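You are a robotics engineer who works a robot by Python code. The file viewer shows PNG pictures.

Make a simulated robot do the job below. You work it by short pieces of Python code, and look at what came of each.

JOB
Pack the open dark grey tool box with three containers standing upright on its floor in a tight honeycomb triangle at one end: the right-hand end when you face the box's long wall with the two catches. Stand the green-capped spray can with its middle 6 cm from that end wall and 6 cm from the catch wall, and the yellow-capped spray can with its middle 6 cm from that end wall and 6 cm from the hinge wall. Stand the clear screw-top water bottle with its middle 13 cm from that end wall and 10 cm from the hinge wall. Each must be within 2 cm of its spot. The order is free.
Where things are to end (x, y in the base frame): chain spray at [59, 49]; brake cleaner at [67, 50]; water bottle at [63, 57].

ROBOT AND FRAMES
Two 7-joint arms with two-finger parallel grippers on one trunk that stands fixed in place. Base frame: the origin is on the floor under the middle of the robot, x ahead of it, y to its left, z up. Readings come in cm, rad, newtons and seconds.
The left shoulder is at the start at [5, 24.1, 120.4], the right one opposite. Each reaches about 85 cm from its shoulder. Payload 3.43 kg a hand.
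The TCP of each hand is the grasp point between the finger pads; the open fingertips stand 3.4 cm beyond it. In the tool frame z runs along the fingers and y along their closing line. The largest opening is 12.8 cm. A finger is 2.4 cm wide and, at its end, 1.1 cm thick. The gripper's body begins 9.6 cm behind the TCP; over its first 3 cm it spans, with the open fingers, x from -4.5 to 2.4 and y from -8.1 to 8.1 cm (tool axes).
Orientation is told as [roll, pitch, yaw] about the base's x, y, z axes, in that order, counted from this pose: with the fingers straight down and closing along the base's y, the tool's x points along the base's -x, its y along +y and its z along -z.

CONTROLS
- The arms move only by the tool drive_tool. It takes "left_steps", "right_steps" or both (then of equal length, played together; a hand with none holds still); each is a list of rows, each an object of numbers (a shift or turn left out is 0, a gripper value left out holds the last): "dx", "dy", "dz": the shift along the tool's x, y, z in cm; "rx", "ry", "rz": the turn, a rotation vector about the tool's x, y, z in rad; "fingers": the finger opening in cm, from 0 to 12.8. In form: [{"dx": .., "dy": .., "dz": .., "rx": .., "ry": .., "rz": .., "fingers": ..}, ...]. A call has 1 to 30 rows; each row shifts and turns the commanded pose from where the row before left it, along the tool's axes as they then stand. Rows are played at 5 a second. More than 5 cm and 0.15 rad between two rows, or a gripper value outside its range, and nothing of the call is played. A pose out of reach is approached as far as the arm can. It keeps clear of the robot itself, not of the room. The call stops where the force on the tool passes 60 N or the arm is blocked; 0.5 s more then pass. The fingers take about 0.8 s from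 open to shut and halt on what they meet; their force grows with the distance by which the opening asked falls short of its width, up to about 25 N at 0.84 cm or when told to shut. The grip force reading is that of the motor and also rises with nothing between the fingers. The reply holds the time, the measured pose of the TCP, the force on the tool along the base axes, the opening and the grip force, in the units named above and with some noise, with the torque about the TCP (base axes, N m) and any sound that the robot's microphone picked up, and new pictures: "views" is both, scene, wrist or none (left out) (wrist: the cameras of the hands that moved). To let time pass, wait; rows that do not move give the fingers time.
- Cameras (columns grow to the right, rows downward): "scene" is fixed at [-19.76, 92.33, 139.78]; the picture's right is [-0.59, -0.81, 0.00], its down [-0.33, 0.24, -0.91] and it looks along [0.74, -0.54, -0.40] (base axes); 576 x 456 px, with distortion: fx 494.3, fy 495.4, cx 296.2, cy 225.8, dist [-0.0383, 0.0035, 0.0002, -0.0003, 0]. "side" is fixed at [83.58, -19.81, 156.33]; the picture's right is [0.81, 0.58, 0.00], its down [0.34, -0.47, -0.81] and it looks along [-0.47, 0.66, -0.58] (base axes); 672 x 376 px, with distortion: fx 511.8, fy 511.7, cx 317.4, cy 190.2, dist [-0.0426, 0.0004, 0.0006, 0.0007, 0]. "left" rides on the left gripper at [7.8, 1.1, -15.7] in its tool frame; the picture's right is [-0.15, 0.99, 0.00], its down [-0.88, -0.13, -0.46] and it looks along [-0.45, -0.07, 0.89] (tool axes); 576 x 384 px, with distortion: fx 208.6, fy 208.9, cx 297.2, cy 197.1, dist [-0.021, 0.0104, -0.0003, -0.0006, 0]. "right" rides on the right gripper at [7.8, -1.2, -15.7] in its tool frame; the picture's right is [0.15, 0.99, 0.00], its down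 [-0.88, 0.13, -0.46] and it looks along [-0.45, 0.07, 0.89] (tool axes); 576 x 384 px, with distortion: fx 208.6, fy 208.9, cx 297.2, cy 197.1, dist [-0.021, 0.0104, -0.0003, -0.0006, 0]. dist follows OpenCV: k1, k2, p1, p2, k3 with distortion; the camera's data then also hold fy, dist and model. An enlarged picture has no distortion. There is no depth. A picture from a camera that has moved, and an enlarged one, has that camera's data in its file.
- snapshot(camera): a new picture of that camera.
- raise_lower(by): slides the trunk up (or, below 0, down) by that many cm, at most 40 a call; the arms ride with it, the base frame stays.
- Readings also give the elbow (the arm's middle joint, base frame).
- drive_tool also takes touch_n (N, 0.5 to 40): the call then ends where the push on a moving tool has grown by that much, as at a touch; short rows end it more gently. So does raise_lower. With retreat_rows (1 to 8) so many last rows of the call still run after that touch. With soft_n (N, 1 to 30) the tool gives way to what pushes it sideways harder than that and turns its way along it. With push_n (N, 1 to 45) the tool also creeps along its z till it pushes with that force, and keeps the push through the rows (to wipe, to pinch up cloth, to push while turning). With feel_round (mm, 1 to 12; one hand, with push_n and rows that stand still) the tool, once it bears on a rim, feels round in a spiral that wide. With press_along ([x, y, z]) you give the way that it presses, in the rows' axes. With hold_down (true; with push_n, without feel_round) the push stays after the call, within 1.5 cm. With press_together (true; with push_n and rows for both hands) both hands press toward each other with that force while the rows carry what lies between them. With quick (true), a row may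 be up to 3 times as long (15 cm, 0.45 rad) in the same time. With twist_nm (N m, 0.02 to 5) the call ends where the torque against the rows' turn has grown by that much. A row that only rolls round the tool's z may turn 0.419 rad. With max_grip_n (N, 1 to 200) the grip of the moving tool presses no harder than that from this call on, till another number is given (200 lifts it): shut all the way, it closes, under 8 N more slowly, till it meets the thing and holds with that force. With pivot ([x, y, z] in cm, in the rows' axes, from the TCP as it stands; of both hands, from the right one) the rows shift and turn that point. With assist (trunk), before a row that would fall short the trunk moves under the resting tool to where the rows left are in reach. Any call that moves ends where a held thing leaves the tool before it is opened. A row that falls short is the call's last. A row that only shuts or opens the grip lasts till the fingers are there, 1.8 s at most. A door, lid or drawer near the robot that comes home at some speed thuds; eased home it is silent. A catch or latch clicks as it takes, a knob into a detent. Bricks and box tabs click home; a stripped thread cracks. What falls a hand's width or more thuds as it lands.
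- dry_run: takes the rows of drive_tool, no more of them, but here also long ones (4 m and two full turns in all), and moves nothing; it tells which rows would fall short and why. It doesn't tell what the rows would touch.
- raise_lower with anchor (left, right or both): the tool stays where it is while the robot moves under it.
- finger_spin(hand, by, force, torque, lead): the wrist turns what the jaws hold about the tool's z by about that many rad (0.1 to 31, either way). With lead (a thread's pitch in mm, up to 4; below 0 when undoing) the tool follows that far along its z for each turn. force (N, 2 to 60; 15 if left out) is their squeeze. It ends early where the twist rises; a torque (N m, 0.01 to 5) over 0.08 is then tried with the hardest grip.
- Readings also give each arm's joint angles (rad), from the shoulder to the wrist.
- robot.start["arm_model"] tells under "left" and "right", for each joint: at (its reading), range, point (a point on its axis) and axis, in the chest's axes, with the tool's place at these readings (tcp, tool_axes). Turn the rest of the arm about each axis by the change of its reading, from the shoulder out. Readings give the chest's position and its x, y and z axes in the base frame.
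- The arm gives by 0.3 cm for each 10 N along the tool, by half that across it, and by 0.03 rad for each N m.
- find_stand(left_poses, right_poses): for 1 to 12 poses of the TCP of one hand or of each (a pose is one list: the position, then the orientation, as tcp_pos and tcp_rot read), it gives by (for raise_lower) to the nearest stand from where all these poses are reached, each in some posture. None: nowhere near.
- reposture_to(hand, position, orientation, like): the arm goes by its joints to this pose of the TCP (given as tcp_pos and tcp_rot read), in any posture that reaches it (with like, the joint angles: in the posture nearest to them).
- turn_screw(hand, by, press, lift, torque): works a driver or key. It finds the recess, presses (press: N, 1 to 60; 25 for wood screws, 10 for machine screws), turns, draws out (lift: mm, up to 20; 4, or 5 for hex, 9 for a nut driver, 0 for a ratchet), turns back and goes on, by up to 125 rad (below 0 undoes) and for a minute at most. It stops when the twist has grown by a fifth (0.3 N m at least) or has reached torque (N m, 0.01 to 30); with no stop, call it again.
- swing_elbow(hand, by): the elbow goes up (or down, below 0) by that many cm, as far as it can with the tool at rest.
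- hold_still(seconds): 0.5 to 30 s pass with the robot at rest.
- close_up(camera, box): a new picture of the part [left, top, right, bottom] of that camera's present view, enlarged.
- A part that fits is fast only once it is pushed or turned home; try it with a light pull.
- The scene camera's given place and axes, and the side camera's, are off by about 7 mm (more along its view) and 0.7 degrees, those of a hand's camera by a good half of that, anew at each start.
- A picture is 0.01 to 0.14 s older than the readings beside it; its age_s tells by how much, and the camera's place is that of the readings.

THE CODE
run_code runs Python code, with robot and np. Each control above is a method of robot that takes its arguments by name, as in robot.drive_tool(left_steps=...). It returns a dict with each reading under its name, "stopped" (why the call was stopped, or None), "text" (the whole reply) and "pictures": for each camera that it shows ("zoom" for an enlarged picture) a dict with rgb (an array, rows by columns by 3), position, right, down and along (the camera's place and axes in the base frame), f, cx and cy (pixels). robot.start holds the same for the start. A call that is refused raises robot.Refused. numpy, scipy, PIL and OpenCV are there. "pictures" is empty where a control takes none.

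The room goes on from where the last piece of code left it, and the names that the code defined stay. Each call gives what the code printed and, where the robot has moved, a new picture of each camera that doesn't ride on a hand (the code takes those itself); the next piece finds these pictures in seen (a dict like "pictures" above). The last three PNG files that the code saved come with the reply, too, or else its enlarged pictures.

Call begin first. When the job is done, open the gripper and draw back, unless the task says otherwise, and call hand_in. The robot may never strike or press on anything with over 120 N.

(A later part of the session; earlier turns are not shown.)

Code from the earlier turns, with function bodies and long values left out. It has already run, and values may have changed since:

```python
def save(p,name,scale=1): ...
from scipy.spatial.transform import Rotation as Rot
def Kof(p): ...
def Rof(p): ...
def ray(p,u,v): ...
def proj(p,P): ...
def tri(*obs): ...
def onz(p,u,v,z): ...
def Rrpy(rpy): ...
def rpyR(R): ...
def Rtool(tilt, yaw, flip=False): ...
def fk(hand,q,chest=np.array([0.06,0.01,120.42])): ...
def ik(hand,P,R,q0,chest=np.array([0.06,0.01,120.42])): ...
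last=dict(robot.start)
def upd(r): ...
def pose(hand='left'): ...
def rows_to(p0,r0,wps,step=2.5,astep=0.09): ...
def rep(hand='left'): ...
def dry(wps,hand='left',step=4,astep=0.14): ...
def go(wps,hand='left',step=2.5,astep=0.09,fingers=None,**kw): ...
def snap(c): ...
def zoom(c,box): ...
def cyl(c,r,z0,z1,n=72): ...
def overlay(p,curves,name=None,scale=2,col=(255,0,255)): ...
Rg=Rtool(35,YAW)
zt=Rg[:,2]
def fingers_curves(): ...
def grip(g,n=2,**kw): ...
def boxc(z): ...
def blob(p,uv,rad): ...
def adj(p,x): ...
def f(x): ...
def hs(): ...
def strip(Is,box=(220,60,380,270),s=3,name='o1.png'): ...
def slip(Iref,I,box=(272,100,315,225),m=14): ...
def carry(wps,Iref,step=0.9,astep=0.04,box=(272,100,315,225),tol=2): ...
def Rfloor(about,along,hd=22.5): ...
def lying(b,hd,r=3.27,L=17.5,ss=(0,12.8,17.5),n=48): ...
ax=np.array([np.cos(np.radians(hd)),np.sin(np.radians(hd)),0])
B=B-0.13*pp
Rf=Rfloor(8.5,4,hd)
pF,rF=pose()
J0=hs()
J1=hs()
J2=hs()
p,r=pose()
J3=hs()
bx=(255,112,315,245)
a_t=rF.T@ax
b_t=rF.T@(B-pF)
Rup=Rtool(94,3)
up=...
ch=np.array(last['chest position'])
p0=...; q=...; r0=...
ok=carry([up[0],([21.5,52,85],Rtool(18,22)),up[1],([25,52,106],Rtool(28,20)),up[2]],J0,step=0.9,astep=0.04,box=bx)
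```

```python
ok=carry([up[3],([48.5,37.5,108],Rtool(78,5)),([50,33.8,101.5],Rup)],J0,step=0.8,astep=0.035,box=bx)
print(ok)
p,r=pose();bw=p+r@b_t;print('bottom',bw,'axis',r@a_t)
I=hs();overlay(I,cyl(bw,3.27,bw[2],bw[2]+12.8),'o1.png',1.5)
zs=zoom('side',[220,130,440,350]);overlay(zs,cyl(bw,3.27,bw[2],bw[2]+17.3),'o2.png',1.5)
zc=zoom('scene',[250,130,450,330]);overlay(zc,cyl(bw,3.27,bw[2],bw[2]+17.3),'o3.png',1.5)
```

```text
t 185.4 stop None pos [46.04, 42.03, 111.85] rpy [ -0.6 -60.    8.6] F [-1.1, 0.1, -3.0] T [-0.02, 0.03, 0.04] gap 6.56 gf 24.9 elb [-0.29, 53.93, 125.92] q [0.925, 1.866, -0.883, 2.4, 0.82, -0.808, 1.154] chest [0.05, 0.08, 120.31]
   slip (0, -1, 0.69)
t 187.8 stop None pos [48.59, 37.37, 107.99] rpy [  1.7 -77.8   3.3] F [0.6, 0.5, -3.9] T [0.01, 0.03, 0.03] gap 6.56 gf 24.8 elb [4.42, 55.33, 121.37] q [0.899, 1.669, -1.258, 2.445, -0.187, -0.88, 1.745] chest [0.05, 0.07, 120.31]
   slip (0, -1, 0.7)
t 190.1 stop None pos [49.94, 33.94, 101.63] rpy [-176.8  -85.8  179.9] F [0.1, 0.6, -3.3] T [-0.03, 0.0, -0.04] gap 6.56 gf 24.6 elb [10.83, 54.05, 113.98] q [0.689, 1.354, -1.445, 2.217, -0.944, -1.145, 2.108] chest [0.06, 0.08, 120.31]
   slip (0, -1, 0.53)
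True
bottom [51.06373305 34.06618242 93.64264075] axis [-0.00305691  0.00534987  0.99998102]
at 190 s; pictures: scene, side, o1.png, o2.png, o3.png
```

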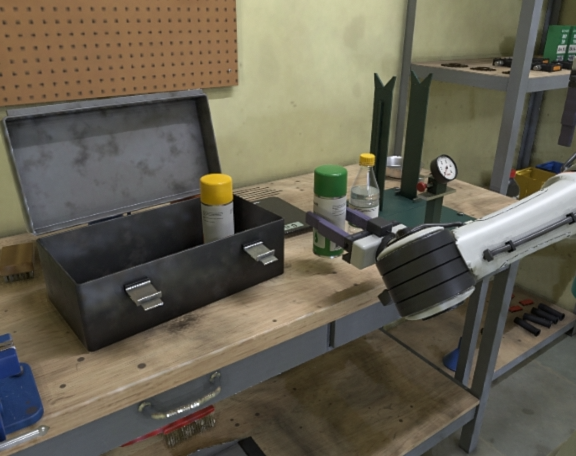

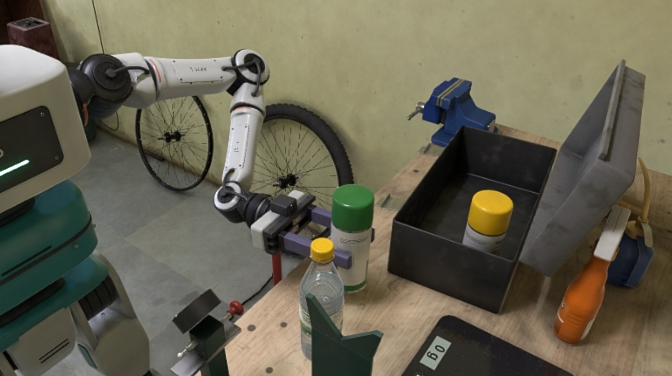

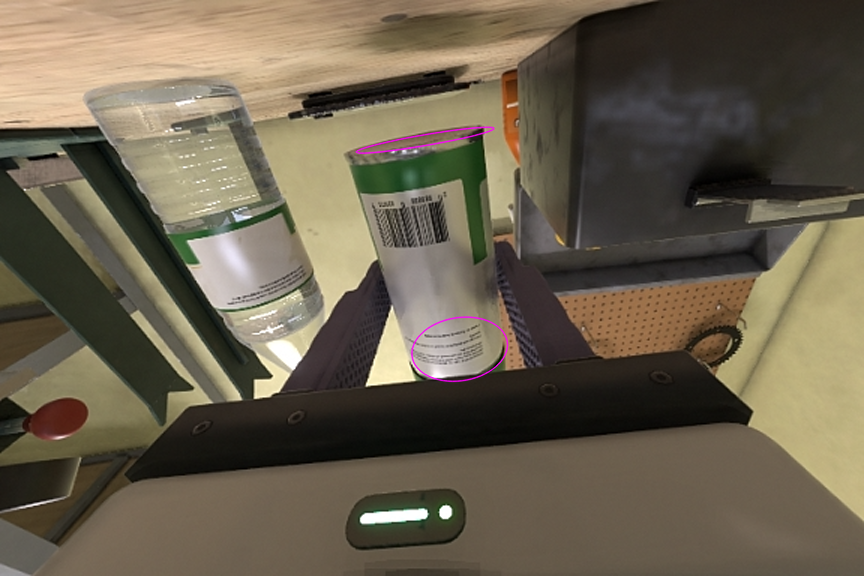

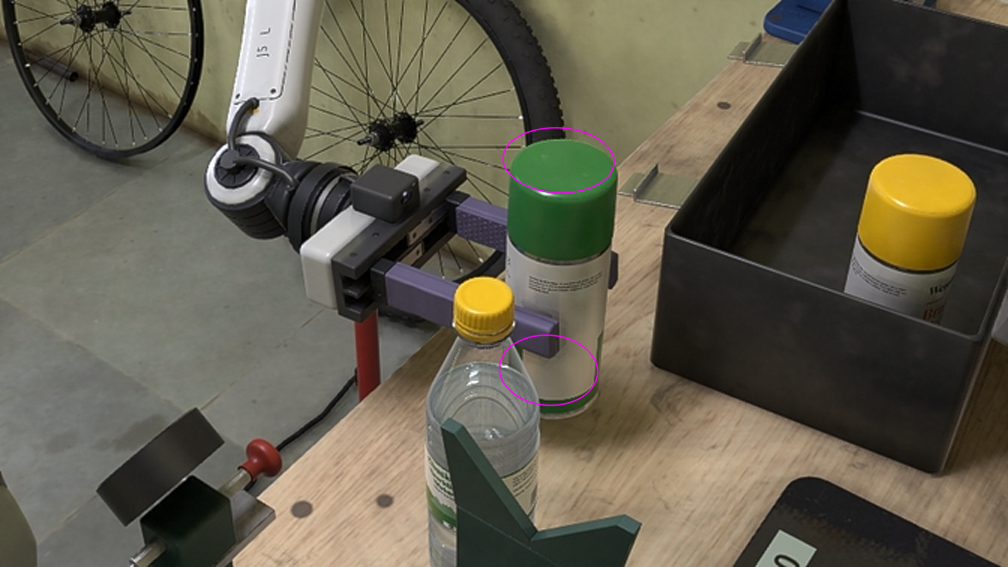

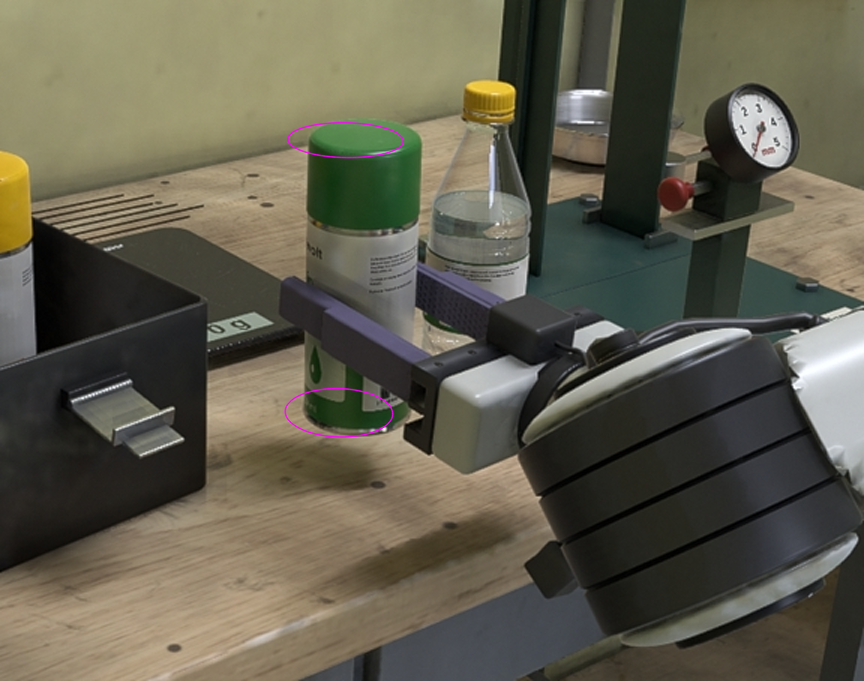

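```python
go([([49.9,33.8,99.2],Rup)],step=0.5,touch_n=4)
if not last['stopped']: go([([49.9,33.8,97.3],Rup)],step=0.12,touch_n=4)
upd(robot.hold_still(seconds=0.8));rep()
p,r=pose();bw=p+r@b_t;print('bottom',bw,'axis',r@a_t,slip(J0,hs(),bx))
zc=zoom('scene',[250,150,450,350]);save(zc,'o3.png',1.5);save(hs(),'o1.png',1.5)
```

```text
t 191.6 stop None pos [49.95, 33.67, 99.1] rpy [-177.   -86.1  179.8] F [-0.3, 0.4, -3.1] T [0.01, 0.06, 0.02] gap 6.56 gf 24.3 elb [11.33, 53.59, 112.82] q [0.653, 1.311, -1.461, 2.155, -1.004, -1.154, 2.149] chest [0.05, 0.08, 120.31]
t 195.4 stop stopped in row 16 (left hand): the force on the tool changed by as much as was asked; the commanded pose now lies on the row's line, as far along as the tool got pos [49.9, 33.84, 97.73] rpy [ 175.   -85.8 -171.9] F [0.8, 0.3, -0.2] T [0.08, 0.02, 0.04] gap 6.56 gf 25.0 elb [11.34, 53.47, 111.7] q [0.627, 1.285, -1.468, 2.114, -1.04, -1.173, 2.166] chest [0.03, 0.06, 120.3]
t 196.2 stop None pos [49.9, 33.83, 97.73] rpy [ 174.5  -85.8 -171.3] F [0.7, 0.7, -0.1] T [0.09, -0.02, 0.0] gap 6.56 gf 24.8 elb [11.34, 53.47, 111.7] q [0.627, 1.285, -1.468, 2.114, -1.04, -1.173, 2.166] chest [0.03, 0.06, 120.31]
bottom [51.02476978 34.04703107 89.74473882] axis [-0.00321662 -0.0058318   0.99997782] (0, 0, 0.46)
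at 196 s; pictures: scene, side, o3.png, o1.png
```

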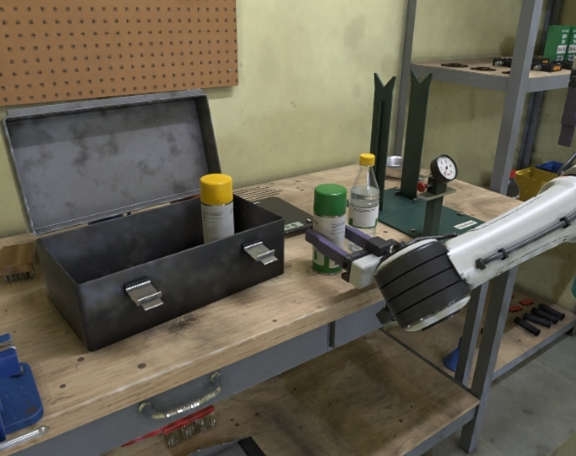

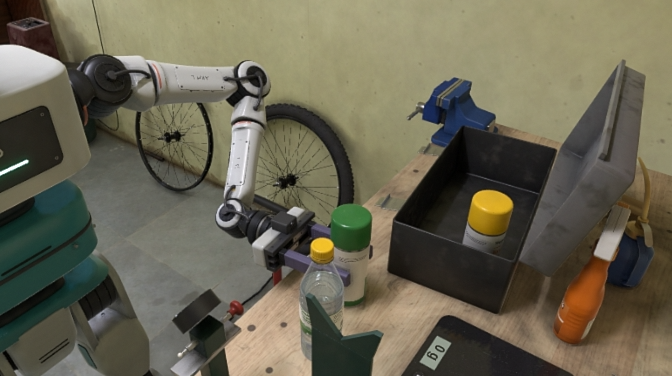

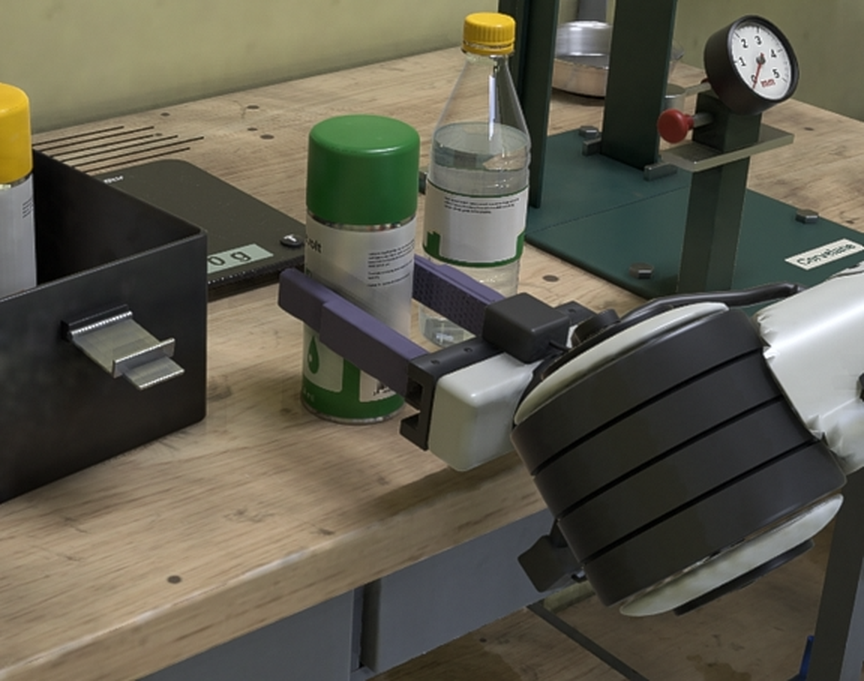

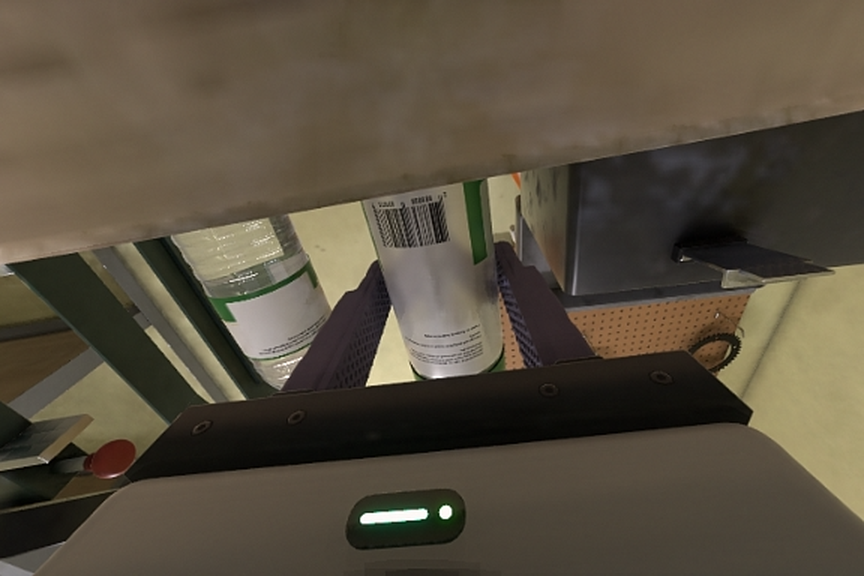

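```python
grip(7.0,3);grip(9.6,3)
Gc=np.array([51.05,33.9,100.0]);Rg2=Rtool(35,3)
wp=[([45,33.55,99.5],Rtool(88,3)),([44,33.5,106],Rtool(60,3)),(Gc-12*Rg2[:,2],Rg2)]
dry(wp+[(Gc,Rg2),(Gc+[0,0,14],Rg2),([59.2,49.4,114],Rg),([59.2,49.4,100.3],Rg)],step=4,astep=0.15)
go(wp[:1],step=1,astep=0.05)
save(zoom('scene',[250,150,450,350]),'o3.png',1.5)
```

```text
t 197.6 stop None pos [49.9, 33.8, 97.71] rpy [ 174.5  -85.8 -171.3] F [-0.6, -0.9, 0.0] T [0.01, -0.01, 0.0] gap 6.99 gf 0.0 elb [11.34, 53.47, 111.7] q [0.627, 1.283, -1.468, 2.112, -1.04, -1.173, 2.164] chest [0.03, 0.06, 120.31]
t 199.0 stop None pos [49.9, 33.8, 97.71] rpy [ 174.5  -85.8 -171.3] F [-0.2, 0.0, 0.5] T [-0.02, -0.01, 0.0] gap 9.55 gf 0.1 elb [11.34, 53.47, 111.7] q [0.627, 1.283, -1.468, 2.112, -1.04, -1.173, 2.164] chest [0.03, 0.06, 120.31]
26 left hand would fall short: row 4, 5, 6, 7, 8, 9, 17 (row 4: joint 4 at its end (1 is at the shoulder); short by 0.8 cm and 0.052 rad; another posture of the arm reaches the last pose; with assist the robot looks for a place from which the rows are in reach)
t 200.7 stop None pos [44.98, 33.47, 99.58] rpy [ -7.3 -87.7  10.2] F [0.3, 0.0, -0.2] T [0.02, 0.04, 0.0] gap 9.55 gf 0.0 elb [8.28, 54.39, 115.91] q [0.592, 1.45, -1.47, 2.353, -0.937, -1.178, 2.093] chest [0.04, 0.06, 120.31]
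at 201 s; pictures: scene, side, o3.png
```

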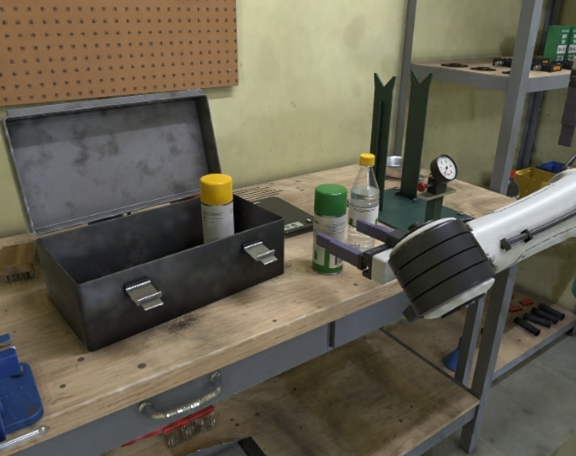

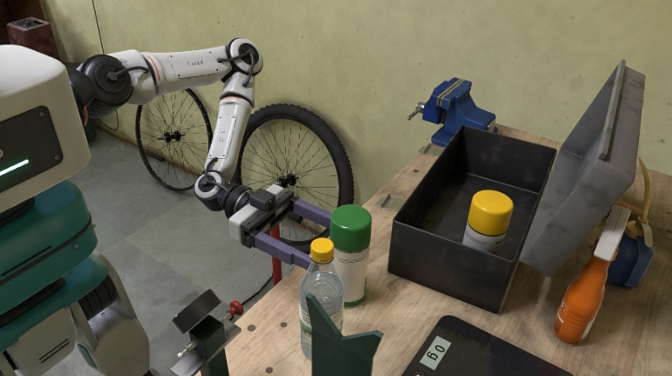

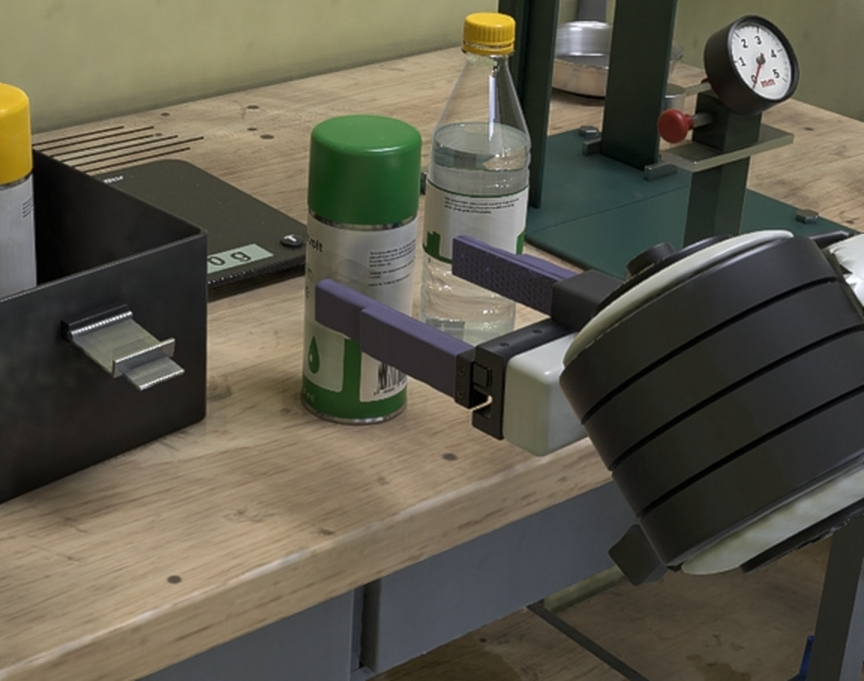

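```python
wp=[([48.5,33.75,101.5],Rtool(75,3)),([49,33.8,104],Rtool(55,3)),(Gc-5*Rg2[:,2],Rg2)]
dry(wp,step=1.5,astep=0.06)
dry(wp+[(Gc,Rg2),(Gc+[1,0,14],Rg2),([59.2,49.4,114],Rg),([59.2,49.4,100.3],Rg)],step=4,astep=0.15)
q=np.array(last['left_joint angles']);ch=np.array(last['chest position']);p0,r0=pose()
for P,R in wp+[(Gc,Rg2),(Gc+[1,0,14],Rg2),([59.2,49.4,114],Rg),([59.2,49.4,100.3],Rg)]:
    P=np.array(P,float);rv=Rot.from_matrix(r0.T@R).as_rotvec()
    for t in (0.25,.5,.75,1):
        q,e=ik('left',p0+(P-p0)*t,r0@Rot.from_rotvec(rv*t).as_matrix(),q,ch)
    print(q.round(2),round(e,2),fk('left',q,ch)[2][3].round(0));p0,r0=P,R
```

```text
16 every row is in reach
23 every row is in reach
[ 0.78  1.5  -1.33  2.41 -0.34 -0.98  1.78] 0.0 [  8.  55. 118.]
[ 1.04  1.48 -1.14  2.38  0.6  -1.05  1.21] 0.0 [  9.  55. 119.]
[ 1.21  1.34 -1.06  2.21  1.12 -1.36  0.91] 0.0 [ 14.  54. 118.]
[ 1.14  1.27 -1.12  2.1   1.02 -1.27  0.9 ] 0.0 [ 15.  53. 117.]
[ 1.45  1.15 -0.97  1.97  1.26 -1.62  0.77] 0.0 [ 19.  52. 120.]
[ 1.45  1.15 -0.97  1.42  1.25 -1.47  0.3 ] 0.0 [ 19.  52. 120.]
[ 1.17  1.24 -1.06  1.51  1.21 -1.11  0.39] 0.0 [ 16.  53. 117.]
at 201 s; pictures: scene, side
```

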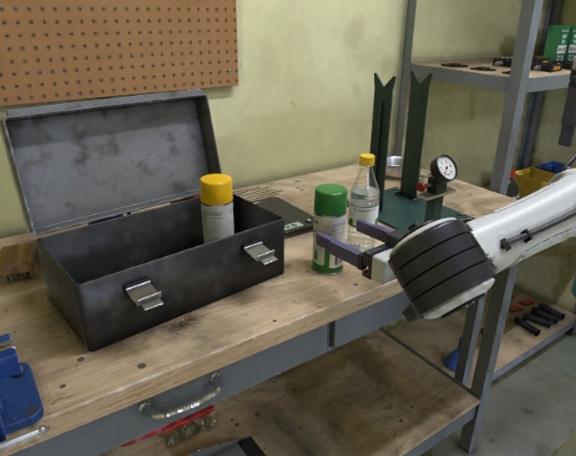

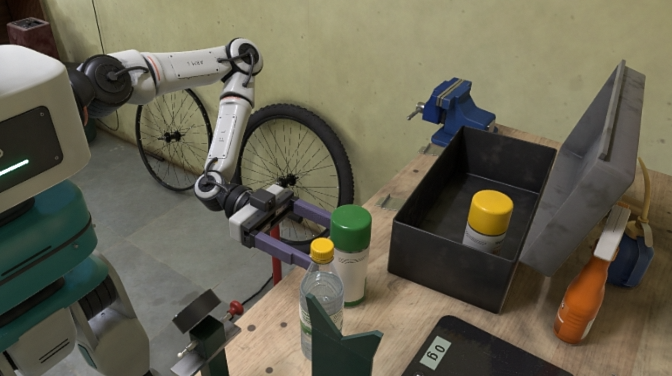

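```python
grip(10.6)
for w in wp:
    r=go([w],step=0.7,astep=0.035)
    if r['stopped']: break
I=hs();overlay(I,cyl(Gc,3.27,90.1,102.9)+fingers_curves(),'o1.png')
```

```text
t 201.6 stop None pos [44.89, 33.55, 99.63] rpy [ -7.6 -87.8  10.3] F [-0.5, 0.2, 0.9] T [-0.02, -0.01, 0.01] gap 10.57 gf 0.0 elb [8.28, 54.39, 115.91] q [0.592, 1.452, -1.47, 2.354, -0.935, -1.178, 2.093] chest [0.03, 0.06, 120.31]
t 203.5 stop None pos [48.47, 33.81, 101.26] rpy [  0.7 -75.1   2.1] F [0.1, 0.5, -0.6] T [-0.01, 0.02, 0.02] gap 10.57 gf 0.1 elb [8.49, 55.13, 117.74] q [0.77, 1.496, -1.319, 2.398, -0.354, -0.977, 1.78] chest [0.03, 0.07, 120.31]
t 206.1 stop None pos [49.1, 33.75, 103.96] rpy [ -0.3 -54.8   3.5] F [0.9, 0.8, -0.3] T [0.01, 0.02, 0.01] gap 10.57 gf 0.1 elb [9.23, 54.61, 118.93] q [1.025, 1.478, -1.117, 2.381, 0.602, -1.054, 1.206] chest [0.03, 0.06, 120.31]
t 208.4 stop None pos [48.3, 33.72, 104.25] rpy [  0.  -35.1   3.2] F [-0.6, -0.1, 0.7] T [0.0, -0.02, -0.02] gap 10.57 gf 0.0 elb [13.54, 53.93, 117.93] q [1.178, 1.335, -1.025, 2.208, 1.117, -1.368, 0.908] chest [0.05, 0.05, 120.31]
at 208 s; pictures: scene, side, o1.png
```

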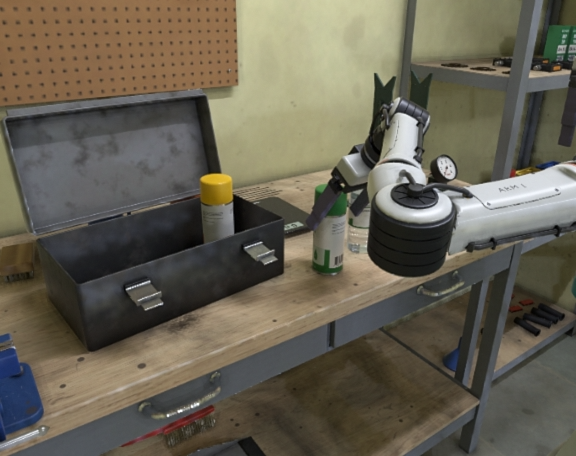

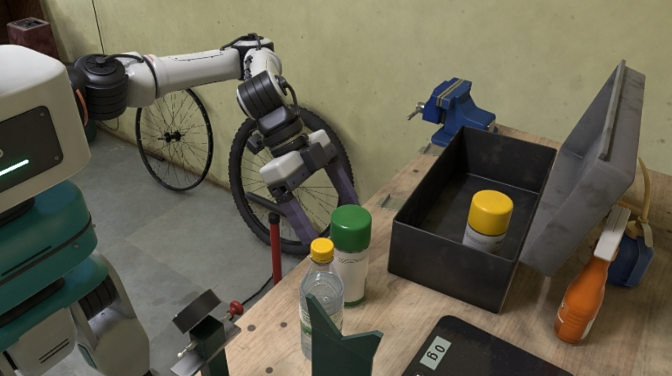

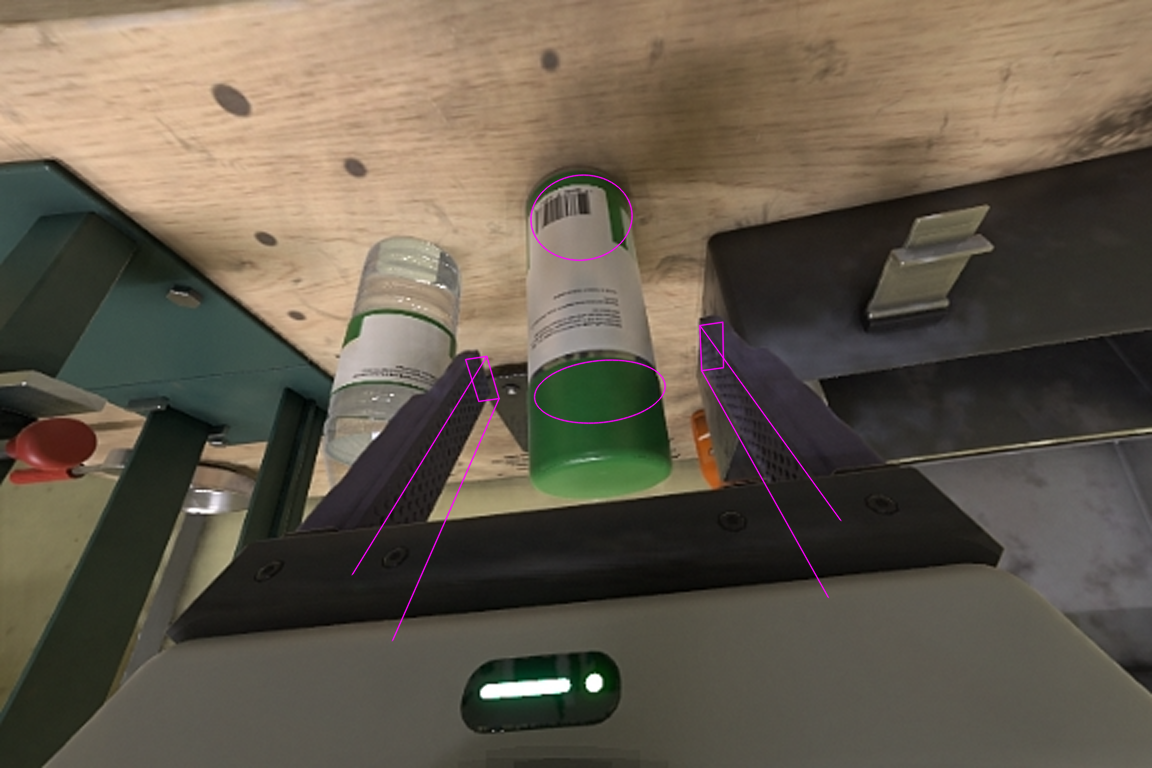

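```python
Gc=np.array([50.6,33.8,100.0])
go([(Gc+[0.15,0,0],Rg2)],step=0.7,touch_n=4,fingers=9.6)
grip(7.4); grip(0,4)
pgG,rgG=pose(); K0=hs()
go([(pgG+[0,0,1.0],Rg2)],step=0.35)
K1=hs()
r=upd(robot.hold_still(seconds=4));rep()
K2=hs()
go([(pgG+[0,1.0,1.2],Rg2),(pgG+[0,-0.2,1.2],Rg2),(pgG+[0,0,2.0],Rg2),(pgG+[0,0,1.0],Rg2)],step=1.0)
K3_=hs();print([slip(K0,k) for k in (K1,K2,K3_)])
strip([K0,K1,K2,K3_],s=2.5)
overlay(K0,cyl(Gc,3.27,90.1,102.9)+fingers_curves(),'o2.png',1.5)
```

```text
t 210.7 stop None pos [50.62, 33.88, 99.75] rpy [  0.1 -35.1   3.2] F [0.5, 0.1, -0.7] T [-0.02, 0.03, 0.03] gap 9.58 gf 0.1 elb [15.2, 53.44, 116.99] q [1.159, 1.288, -1.143, 2.122, 1.014, -1.26, 0.916] chest [-0.06, -0.15, 120.2]
t 211.8 stop None pos [50.62, 33.88, 99.74] rpy [  0.1 -35.1   3.2] F [0.7, -0.9, -0.2] T [0.0, 0.01, 0.02] gap 7.37 gf 0.0 elb [15.2, 53.44, 116.99] q [1.159, 1.288, -1.143, 2.122, 1.014, -1.26, 0.916] chest [-0.06, -0.16, 120.2]
t 213.4 stop None pos [50.62, 33.87, 99.75] rpy [  0.1 -35.1   3.2] F [0.0, -0.8, -0.1] T [0.02, -0.01, 0.01] gap 6.55 gf 25.2 elb [15.2, 53.44, 116.99] q [1.159, 1.286, -1.143, 2.122, 1.012, -1.26, 0.918] chest [-0.06, -0.16, 120.2]
t 214.4 stop None pos [50.65, 33.81, 100.93] rpy [ -0.1 -35.    2.6] F [0.1, 0.0, -3.4] T [0.0, 0.02, 0.0] gap 6.55 gf 25.1 elb [14.93, 53.09, 116.85] q [1.178, 1.285, -1.126, 2.121, 1.045, -1.286, 0.895] chest [-0.04, -0.15, 120.2]
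t 218.4 stop None pos [50.7, 33.83, 101.03] rpy [  0.  -35.1   2.6] F [-0.6, 0.3, -3.1] T [0.0, 0.0, 0.01] gap 6.55 gf 24.5 elb [14.93, 53.09, 116.85] q [1.178, 1.283, -1.126, 2.119, 1.044, -1.285, 0.895] chest [-0.04, -0.14, 120.2]
t 220.0 stop None pos [50.53, 33.94, 100.75] rpy [  0.1 -35.1   3.2] F [-0.4, 0.6, -2.8] T [0.0, 0.06, -0.02] gap 6.55 gf 25.3 elb [14.85, 53.54, 116.99] q [1.168, 1.285, -1.121, 2.122, 1.035, -1.286, 0.906] chest [-0.03, -0.14, 120.2]
[(0, 0, 0.99), (0, 0, 0.99), (0, 0, 1.0)]
at 220 s; pictures: scene, side, o1.png, o2.png
```

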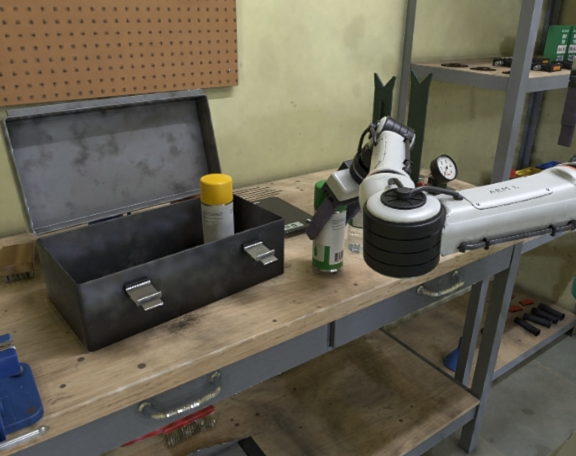

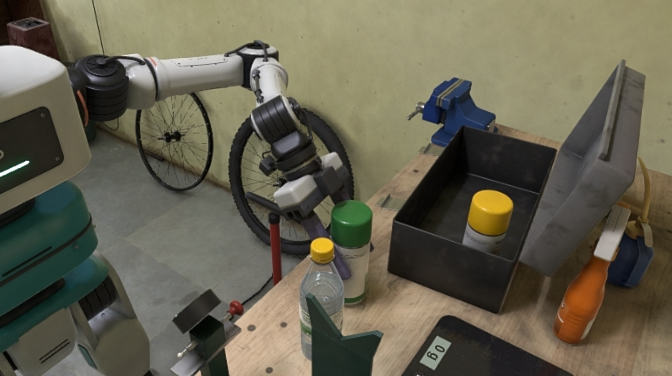

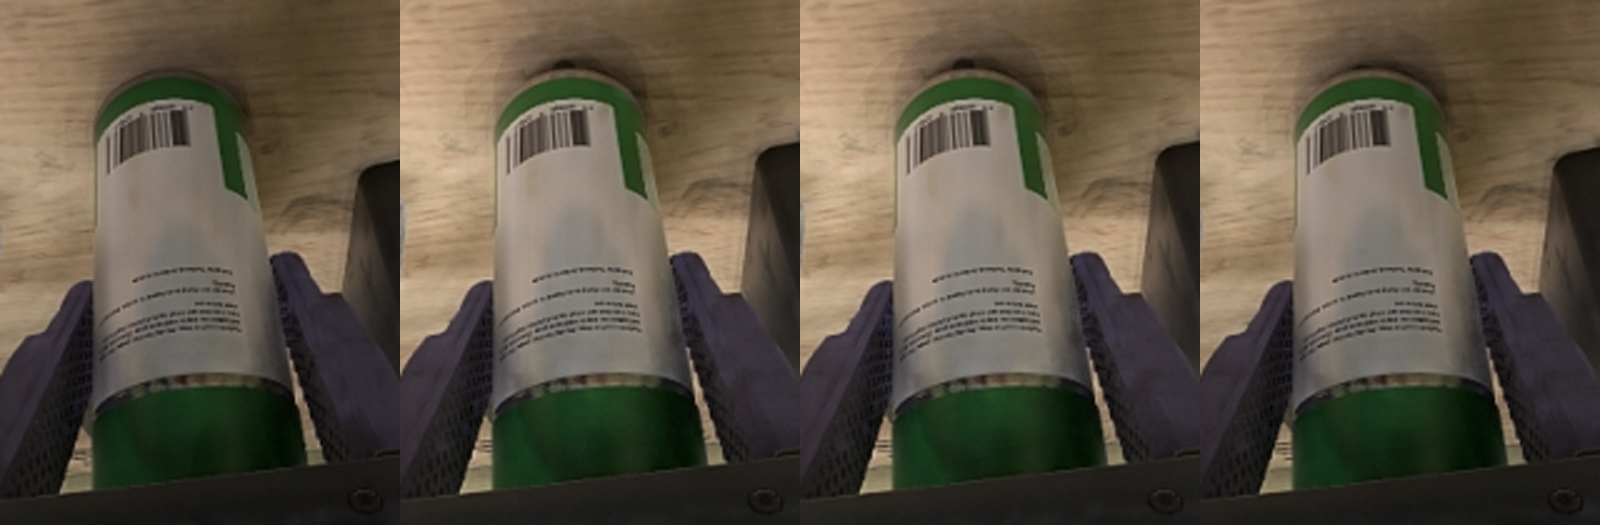

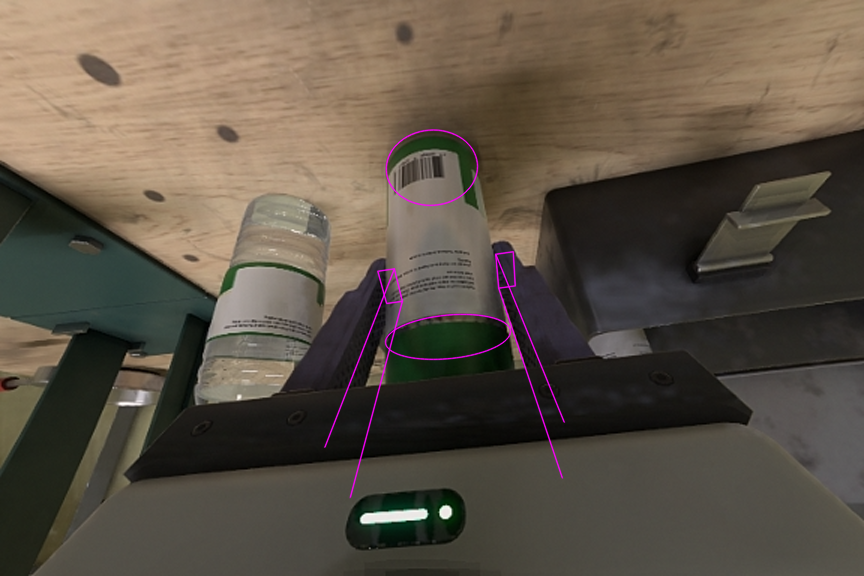

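```python
ok=carry([([51.5,34.5,105],Rg2),([54,35,109.5],Rg2),([56.5,36,113.6],Rg2),([58.6,45,113.6],Rg),([58.95,49.35,113.4],Rg)],K0,step=0.8)
print(ok)
I=hs();overlay(I,[boxc(102.1),boxc(90.4)]+cyl((59.0,49.35),3.3,90.4,103.7)+cyl((67.0,50.2),3.3,90.4,107.5),'o1.png')
save(zoom('side',[380,90,600,330]),'o2.png',1.5)
```

```text
t 221.5 stop None pos [51.55, 34.32, 104.94] rpy [ -0.1 -34.7   3. ] F [0.6, -0.1, -3.3] T [0.0, 0.02, 0.01] gap 6.55 gf 25.1 elb [16.32, 52.98, 117.6] q [1.248, 1.253, -1.061, 2.068, 1.131, -1.384, 0.836] chest [-0.03, -0.15, 120.2]
   slip (0, 0, 0.97)
t 223.4 stop None pos [53.97, 35.04, 109.61] rpy [ -0.1 -35.    3.2] F [-0.4, 0.6, -3.1] T [0.01, -0.01, 0.01] gap 6.57 gf 24.7 elb [18.55, 52.08, 118.05] q [1.346, 1.169, -1.011, 1.936, 1.19, -1.487, 0.74] chest [-0.04, -0.14, 120.2]
   slip (0, 0, 0.94)
t 225.2 stop None pos [56.51, 36.03, 113.55] rpy [ -0.1 -35.    2.9] F [0.0, 0.5, -3.2] T [-0.02, 0.01, -0.02] gap 6.56 gf 25.4 elb [21.1, 50.75, 119.73] q [1.449, 1.087, -1.005, 1.78, 1.215, -1.553, 0.648] chest [0.09, -0.08, 120.33]
   slip (0, 0, 0.95)
t 227.9 stop None pos [58.54, 45.15, 113.48] rpy [  0.3 -35.    6.3] F [-0.1, 0.8, -2.1] T [-0.01, 0.03, 0.01] gap 6.58 gf 24.5 elb [19.63, 51.5, 119.2] q [1.435, 1.136, -0.974, 1.553, 1.216, -1.496, 0.436] chest [0.09, -0.07, 120.32]
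   slip (0, 0, 0.97)
t 229.3 stop None pos [59.2, 49.11, 113.52] rpy [ -0.1 -35.1   6.5] F [-0.5, 0.6, -3.3] T [-0.03, -0.01, -0.01] gap 6.57 gf 25.3 elb [18.7, 51.8, 119.58] q [1.424, 1.159, -0.953, 1.44, 1.243, -1.457, 0.305] chest [0.08, -0.06, 120.32]
   slip (0, 0, 0.97)
True
at 229 s; pictures: scene, side, o1.png, o2.png
```

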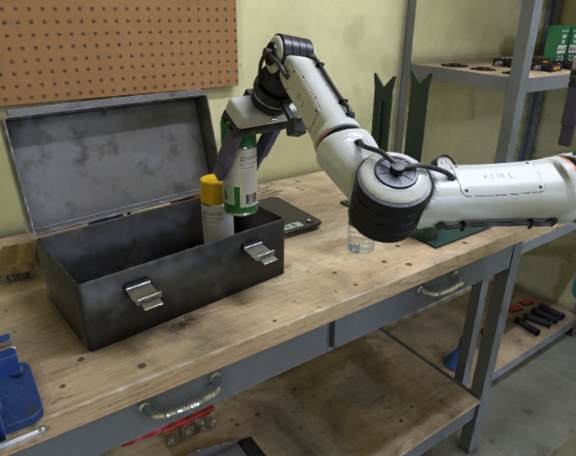

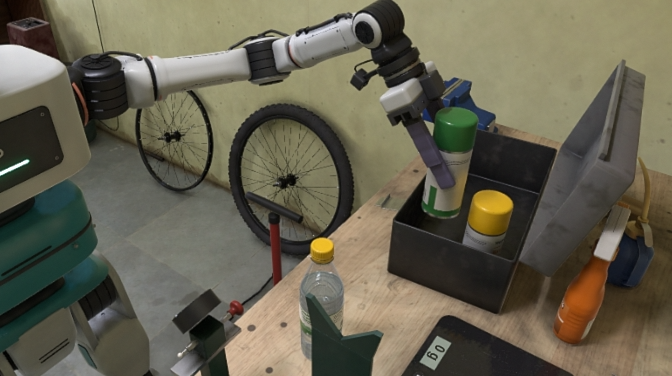

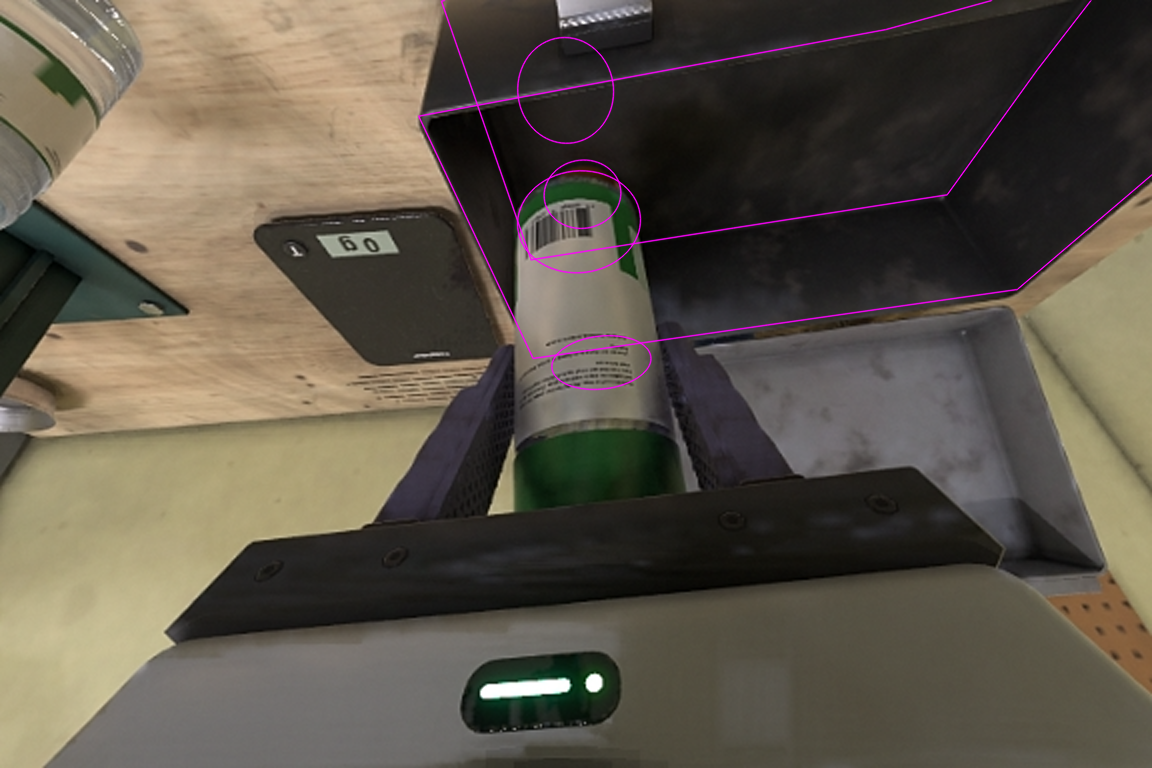

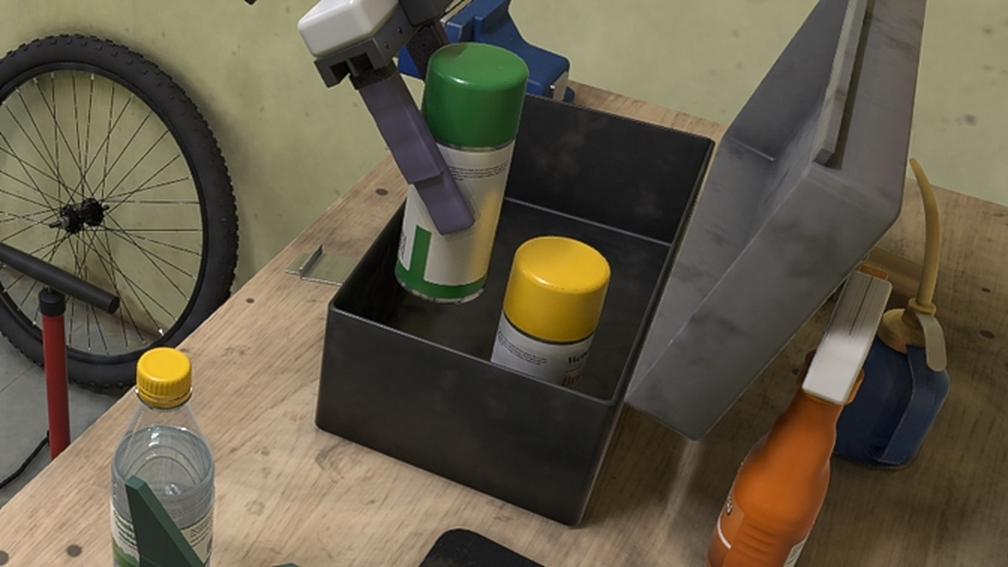

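```python
go([([59.05,49.4,108],Rg)],step=0.7,touch_n=5)
if not last['stopped']: go([([59.05,49.4,101.3],Rg)],step=0.7,touch_n=5)
if not last['stopped']: go([([59.05,49.4,99.2],Rg)],step=0.12,touch_n=4)
upd(robot.hold_still(seconds=0.8));rep()
I=hs();print(slip(K0,I));save(I,'o1.png',1.5)
save(zoom('side',[360,130,560,330]),'o2.png',1.5)
```

```text
t 232.1 stop None pos [58.94, 49.51, 107.92] rpy [  0.1 -35.1   6.5] F [0.5, -0.6, -2.7] T [-0.06, 0.03, 0.0] gap 6.56 gf 25.1 elb [16.91, 52.57, 118.16] q [1.323, 1.223, -1.021, 1.499, 1.255, -1.3, 0.344] chest [0.1, -0.08, 120.29]
t 235.8 stop None pos [59.05, 49.41, 101.32] rpy [  0.  -35.    6.2] F [0.3, 0.0, -2.9] T [0.01, 0.02, -0.02] gap 6.56 gf 24.8 elb [16.26, 52.7, 116.76] q [1.18, 1.243, -1.052, 1.515, 1.225, -1.133, 0.372] chest [0.09, -0.08, 120.29]
t 238.7 stop stopped in row 12 (left hand): the force on the tool changed by as much as was asked; the commanded pose now lies on the row's line, as far along as the tool got pos [58.93, 49.54, 100.33] rpy [ -0.1 -35.    6.2] F [0.3, 0.0, -2.4] T [-0.02, -0.01, 0.02] gap 6.56 gf 24.8 elb [15.99, 52.53, 116.66] q [1.155, 1.244, -1.056, 1.517, 1.218, -1.108, 0.379] chest [0.07, -0.09, 120.28]
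t 239.5 stop None pos [58.96, 49.38, 100.29] rpy [  0.1 -35.2   6.2] F [0.0, -0.4, -3.2] T [-0.01, -0.01, 0.03] gap 6.56 gf 25.2 elb [15.99, 52.53, 116.66] q [1.155, 1.244, -1.056, 1.52, 1.216, -1.108, 0.382] chest [0.08, -0.08, 120.28]
(-9, 14, 0.11)
at 240 s; pictures: scene, side, o1.png, o2.png
```

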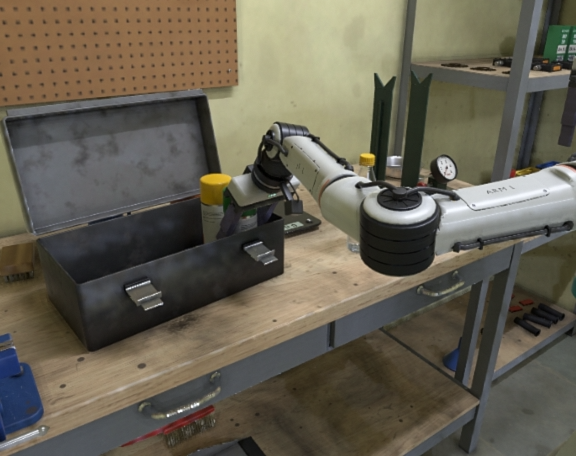

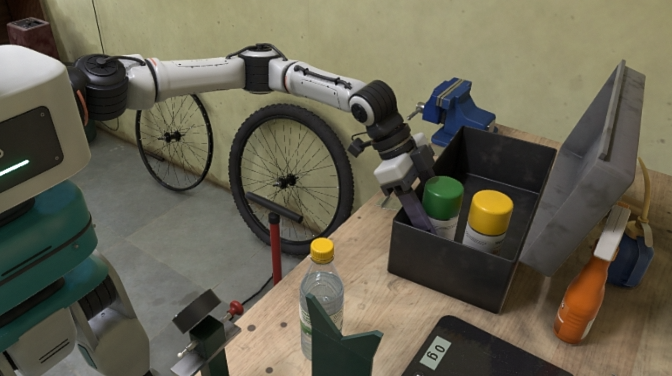

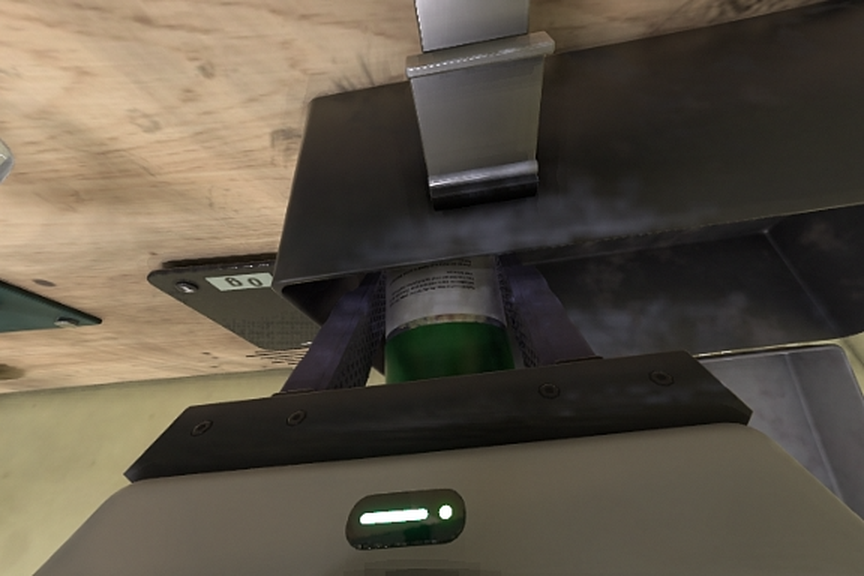

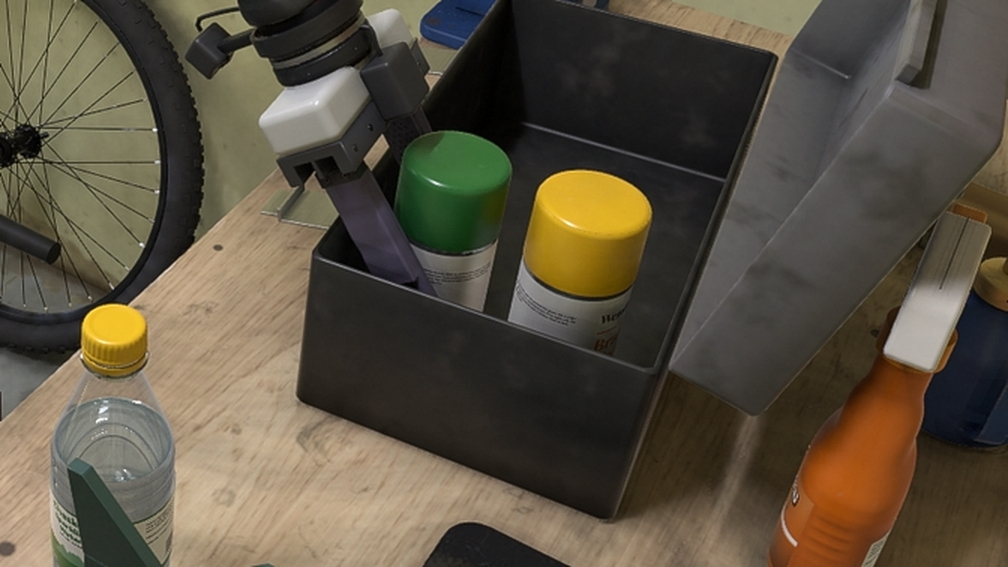

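```python
for i in range(4):
    d=pose()[1].T@np.array([0,0,-0.12])
    upd(robot.drive_tool(left_steps=[dict(dx=float(d[0]),dy=float(d[1]),dz=float(d[2])),{},{},{},{}]));rep()
    if last['left_force'][2]>-1.0: break
grip(7.6,4)
p,r=pose()
go([(p-6*zt+[0,0,1.5],Rg)],step=0.7,touch_n=5)
go([(p-12*zt+[0,0,4],Rg),([50,46,119],Rtool(25,6))],step=2)
H11=hs();overlay(H11,[boxc(102.1)]+cyl((67.0,50.2),3.3,90.4,107.5)+cyl((59.0,49.4),3.3,90.4,107.5)+cyl((53.4,21.95),3.2,90.1,104)+cyl((53.4,21.95),1.55,109.8,111.6),'o1.png')
save(zoom('scene',[330,140,410,260]),'o2.png',2)
```

```text
t 240.7 stop None pos [58.98, 49.41, 100.28] rpy [ -0.1 -35.2   6.2] F [0.4, -0.8, -0.1] T [0.02, -0.04, -0.02] gap 6.56 gf 24.6 elb [15.99, 52.53, 116.66] q [1.154, 1.244, -1.056, 1.52, 1.216, -1.105, 0.382] chest [0.06, -0.09, 120.29]
t 242.3 stop None pos [59.1, 49.39, 100.13] rpy [ -0.1 -35.2   6.2] F [-0.1, -0.2, -0.4] T [0.01, 0.02, 0.0] gap 7.59 gf 0.2 elb [16.27, 52.72, 116.44] q [1.152, 1.244, -1.056, 1.52, 1.215, -1.101, 0.382] chest [0.06, -0.1, 120.29]
t 246.5 stop None pos [55.77, 49.05, 106.45] rpy [ -0.1 -34.6   6.6] F [-0.1, -0.4, -0.5] T [0.02, -0.03, 0.02] gap 7.59 gf 0.0 elb [13.88, 53.72, 118.52] q [1.23, 1.328, -0.984, 1.649, 1.271, -1.274, 0.412] chest [0.06, -0.1, 120.29]
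t 248.7 stop None pos [49.76, 46.04, 119.17] rpy [  0.1 -25.    6. ] F [0.7, -0.7, -0.1] T [0.03, 0.02, 0.0] gap 7.59 gf 0.1 elb [17.98, 52.25, 121.23] q [1.545, 1.189, -0.85, 1.599, 1.36, -1.876, 0.408] chest [0.06, -0.09, 120.28]
at 249 s; pictures: scene, side, o1.png, o2.png
```

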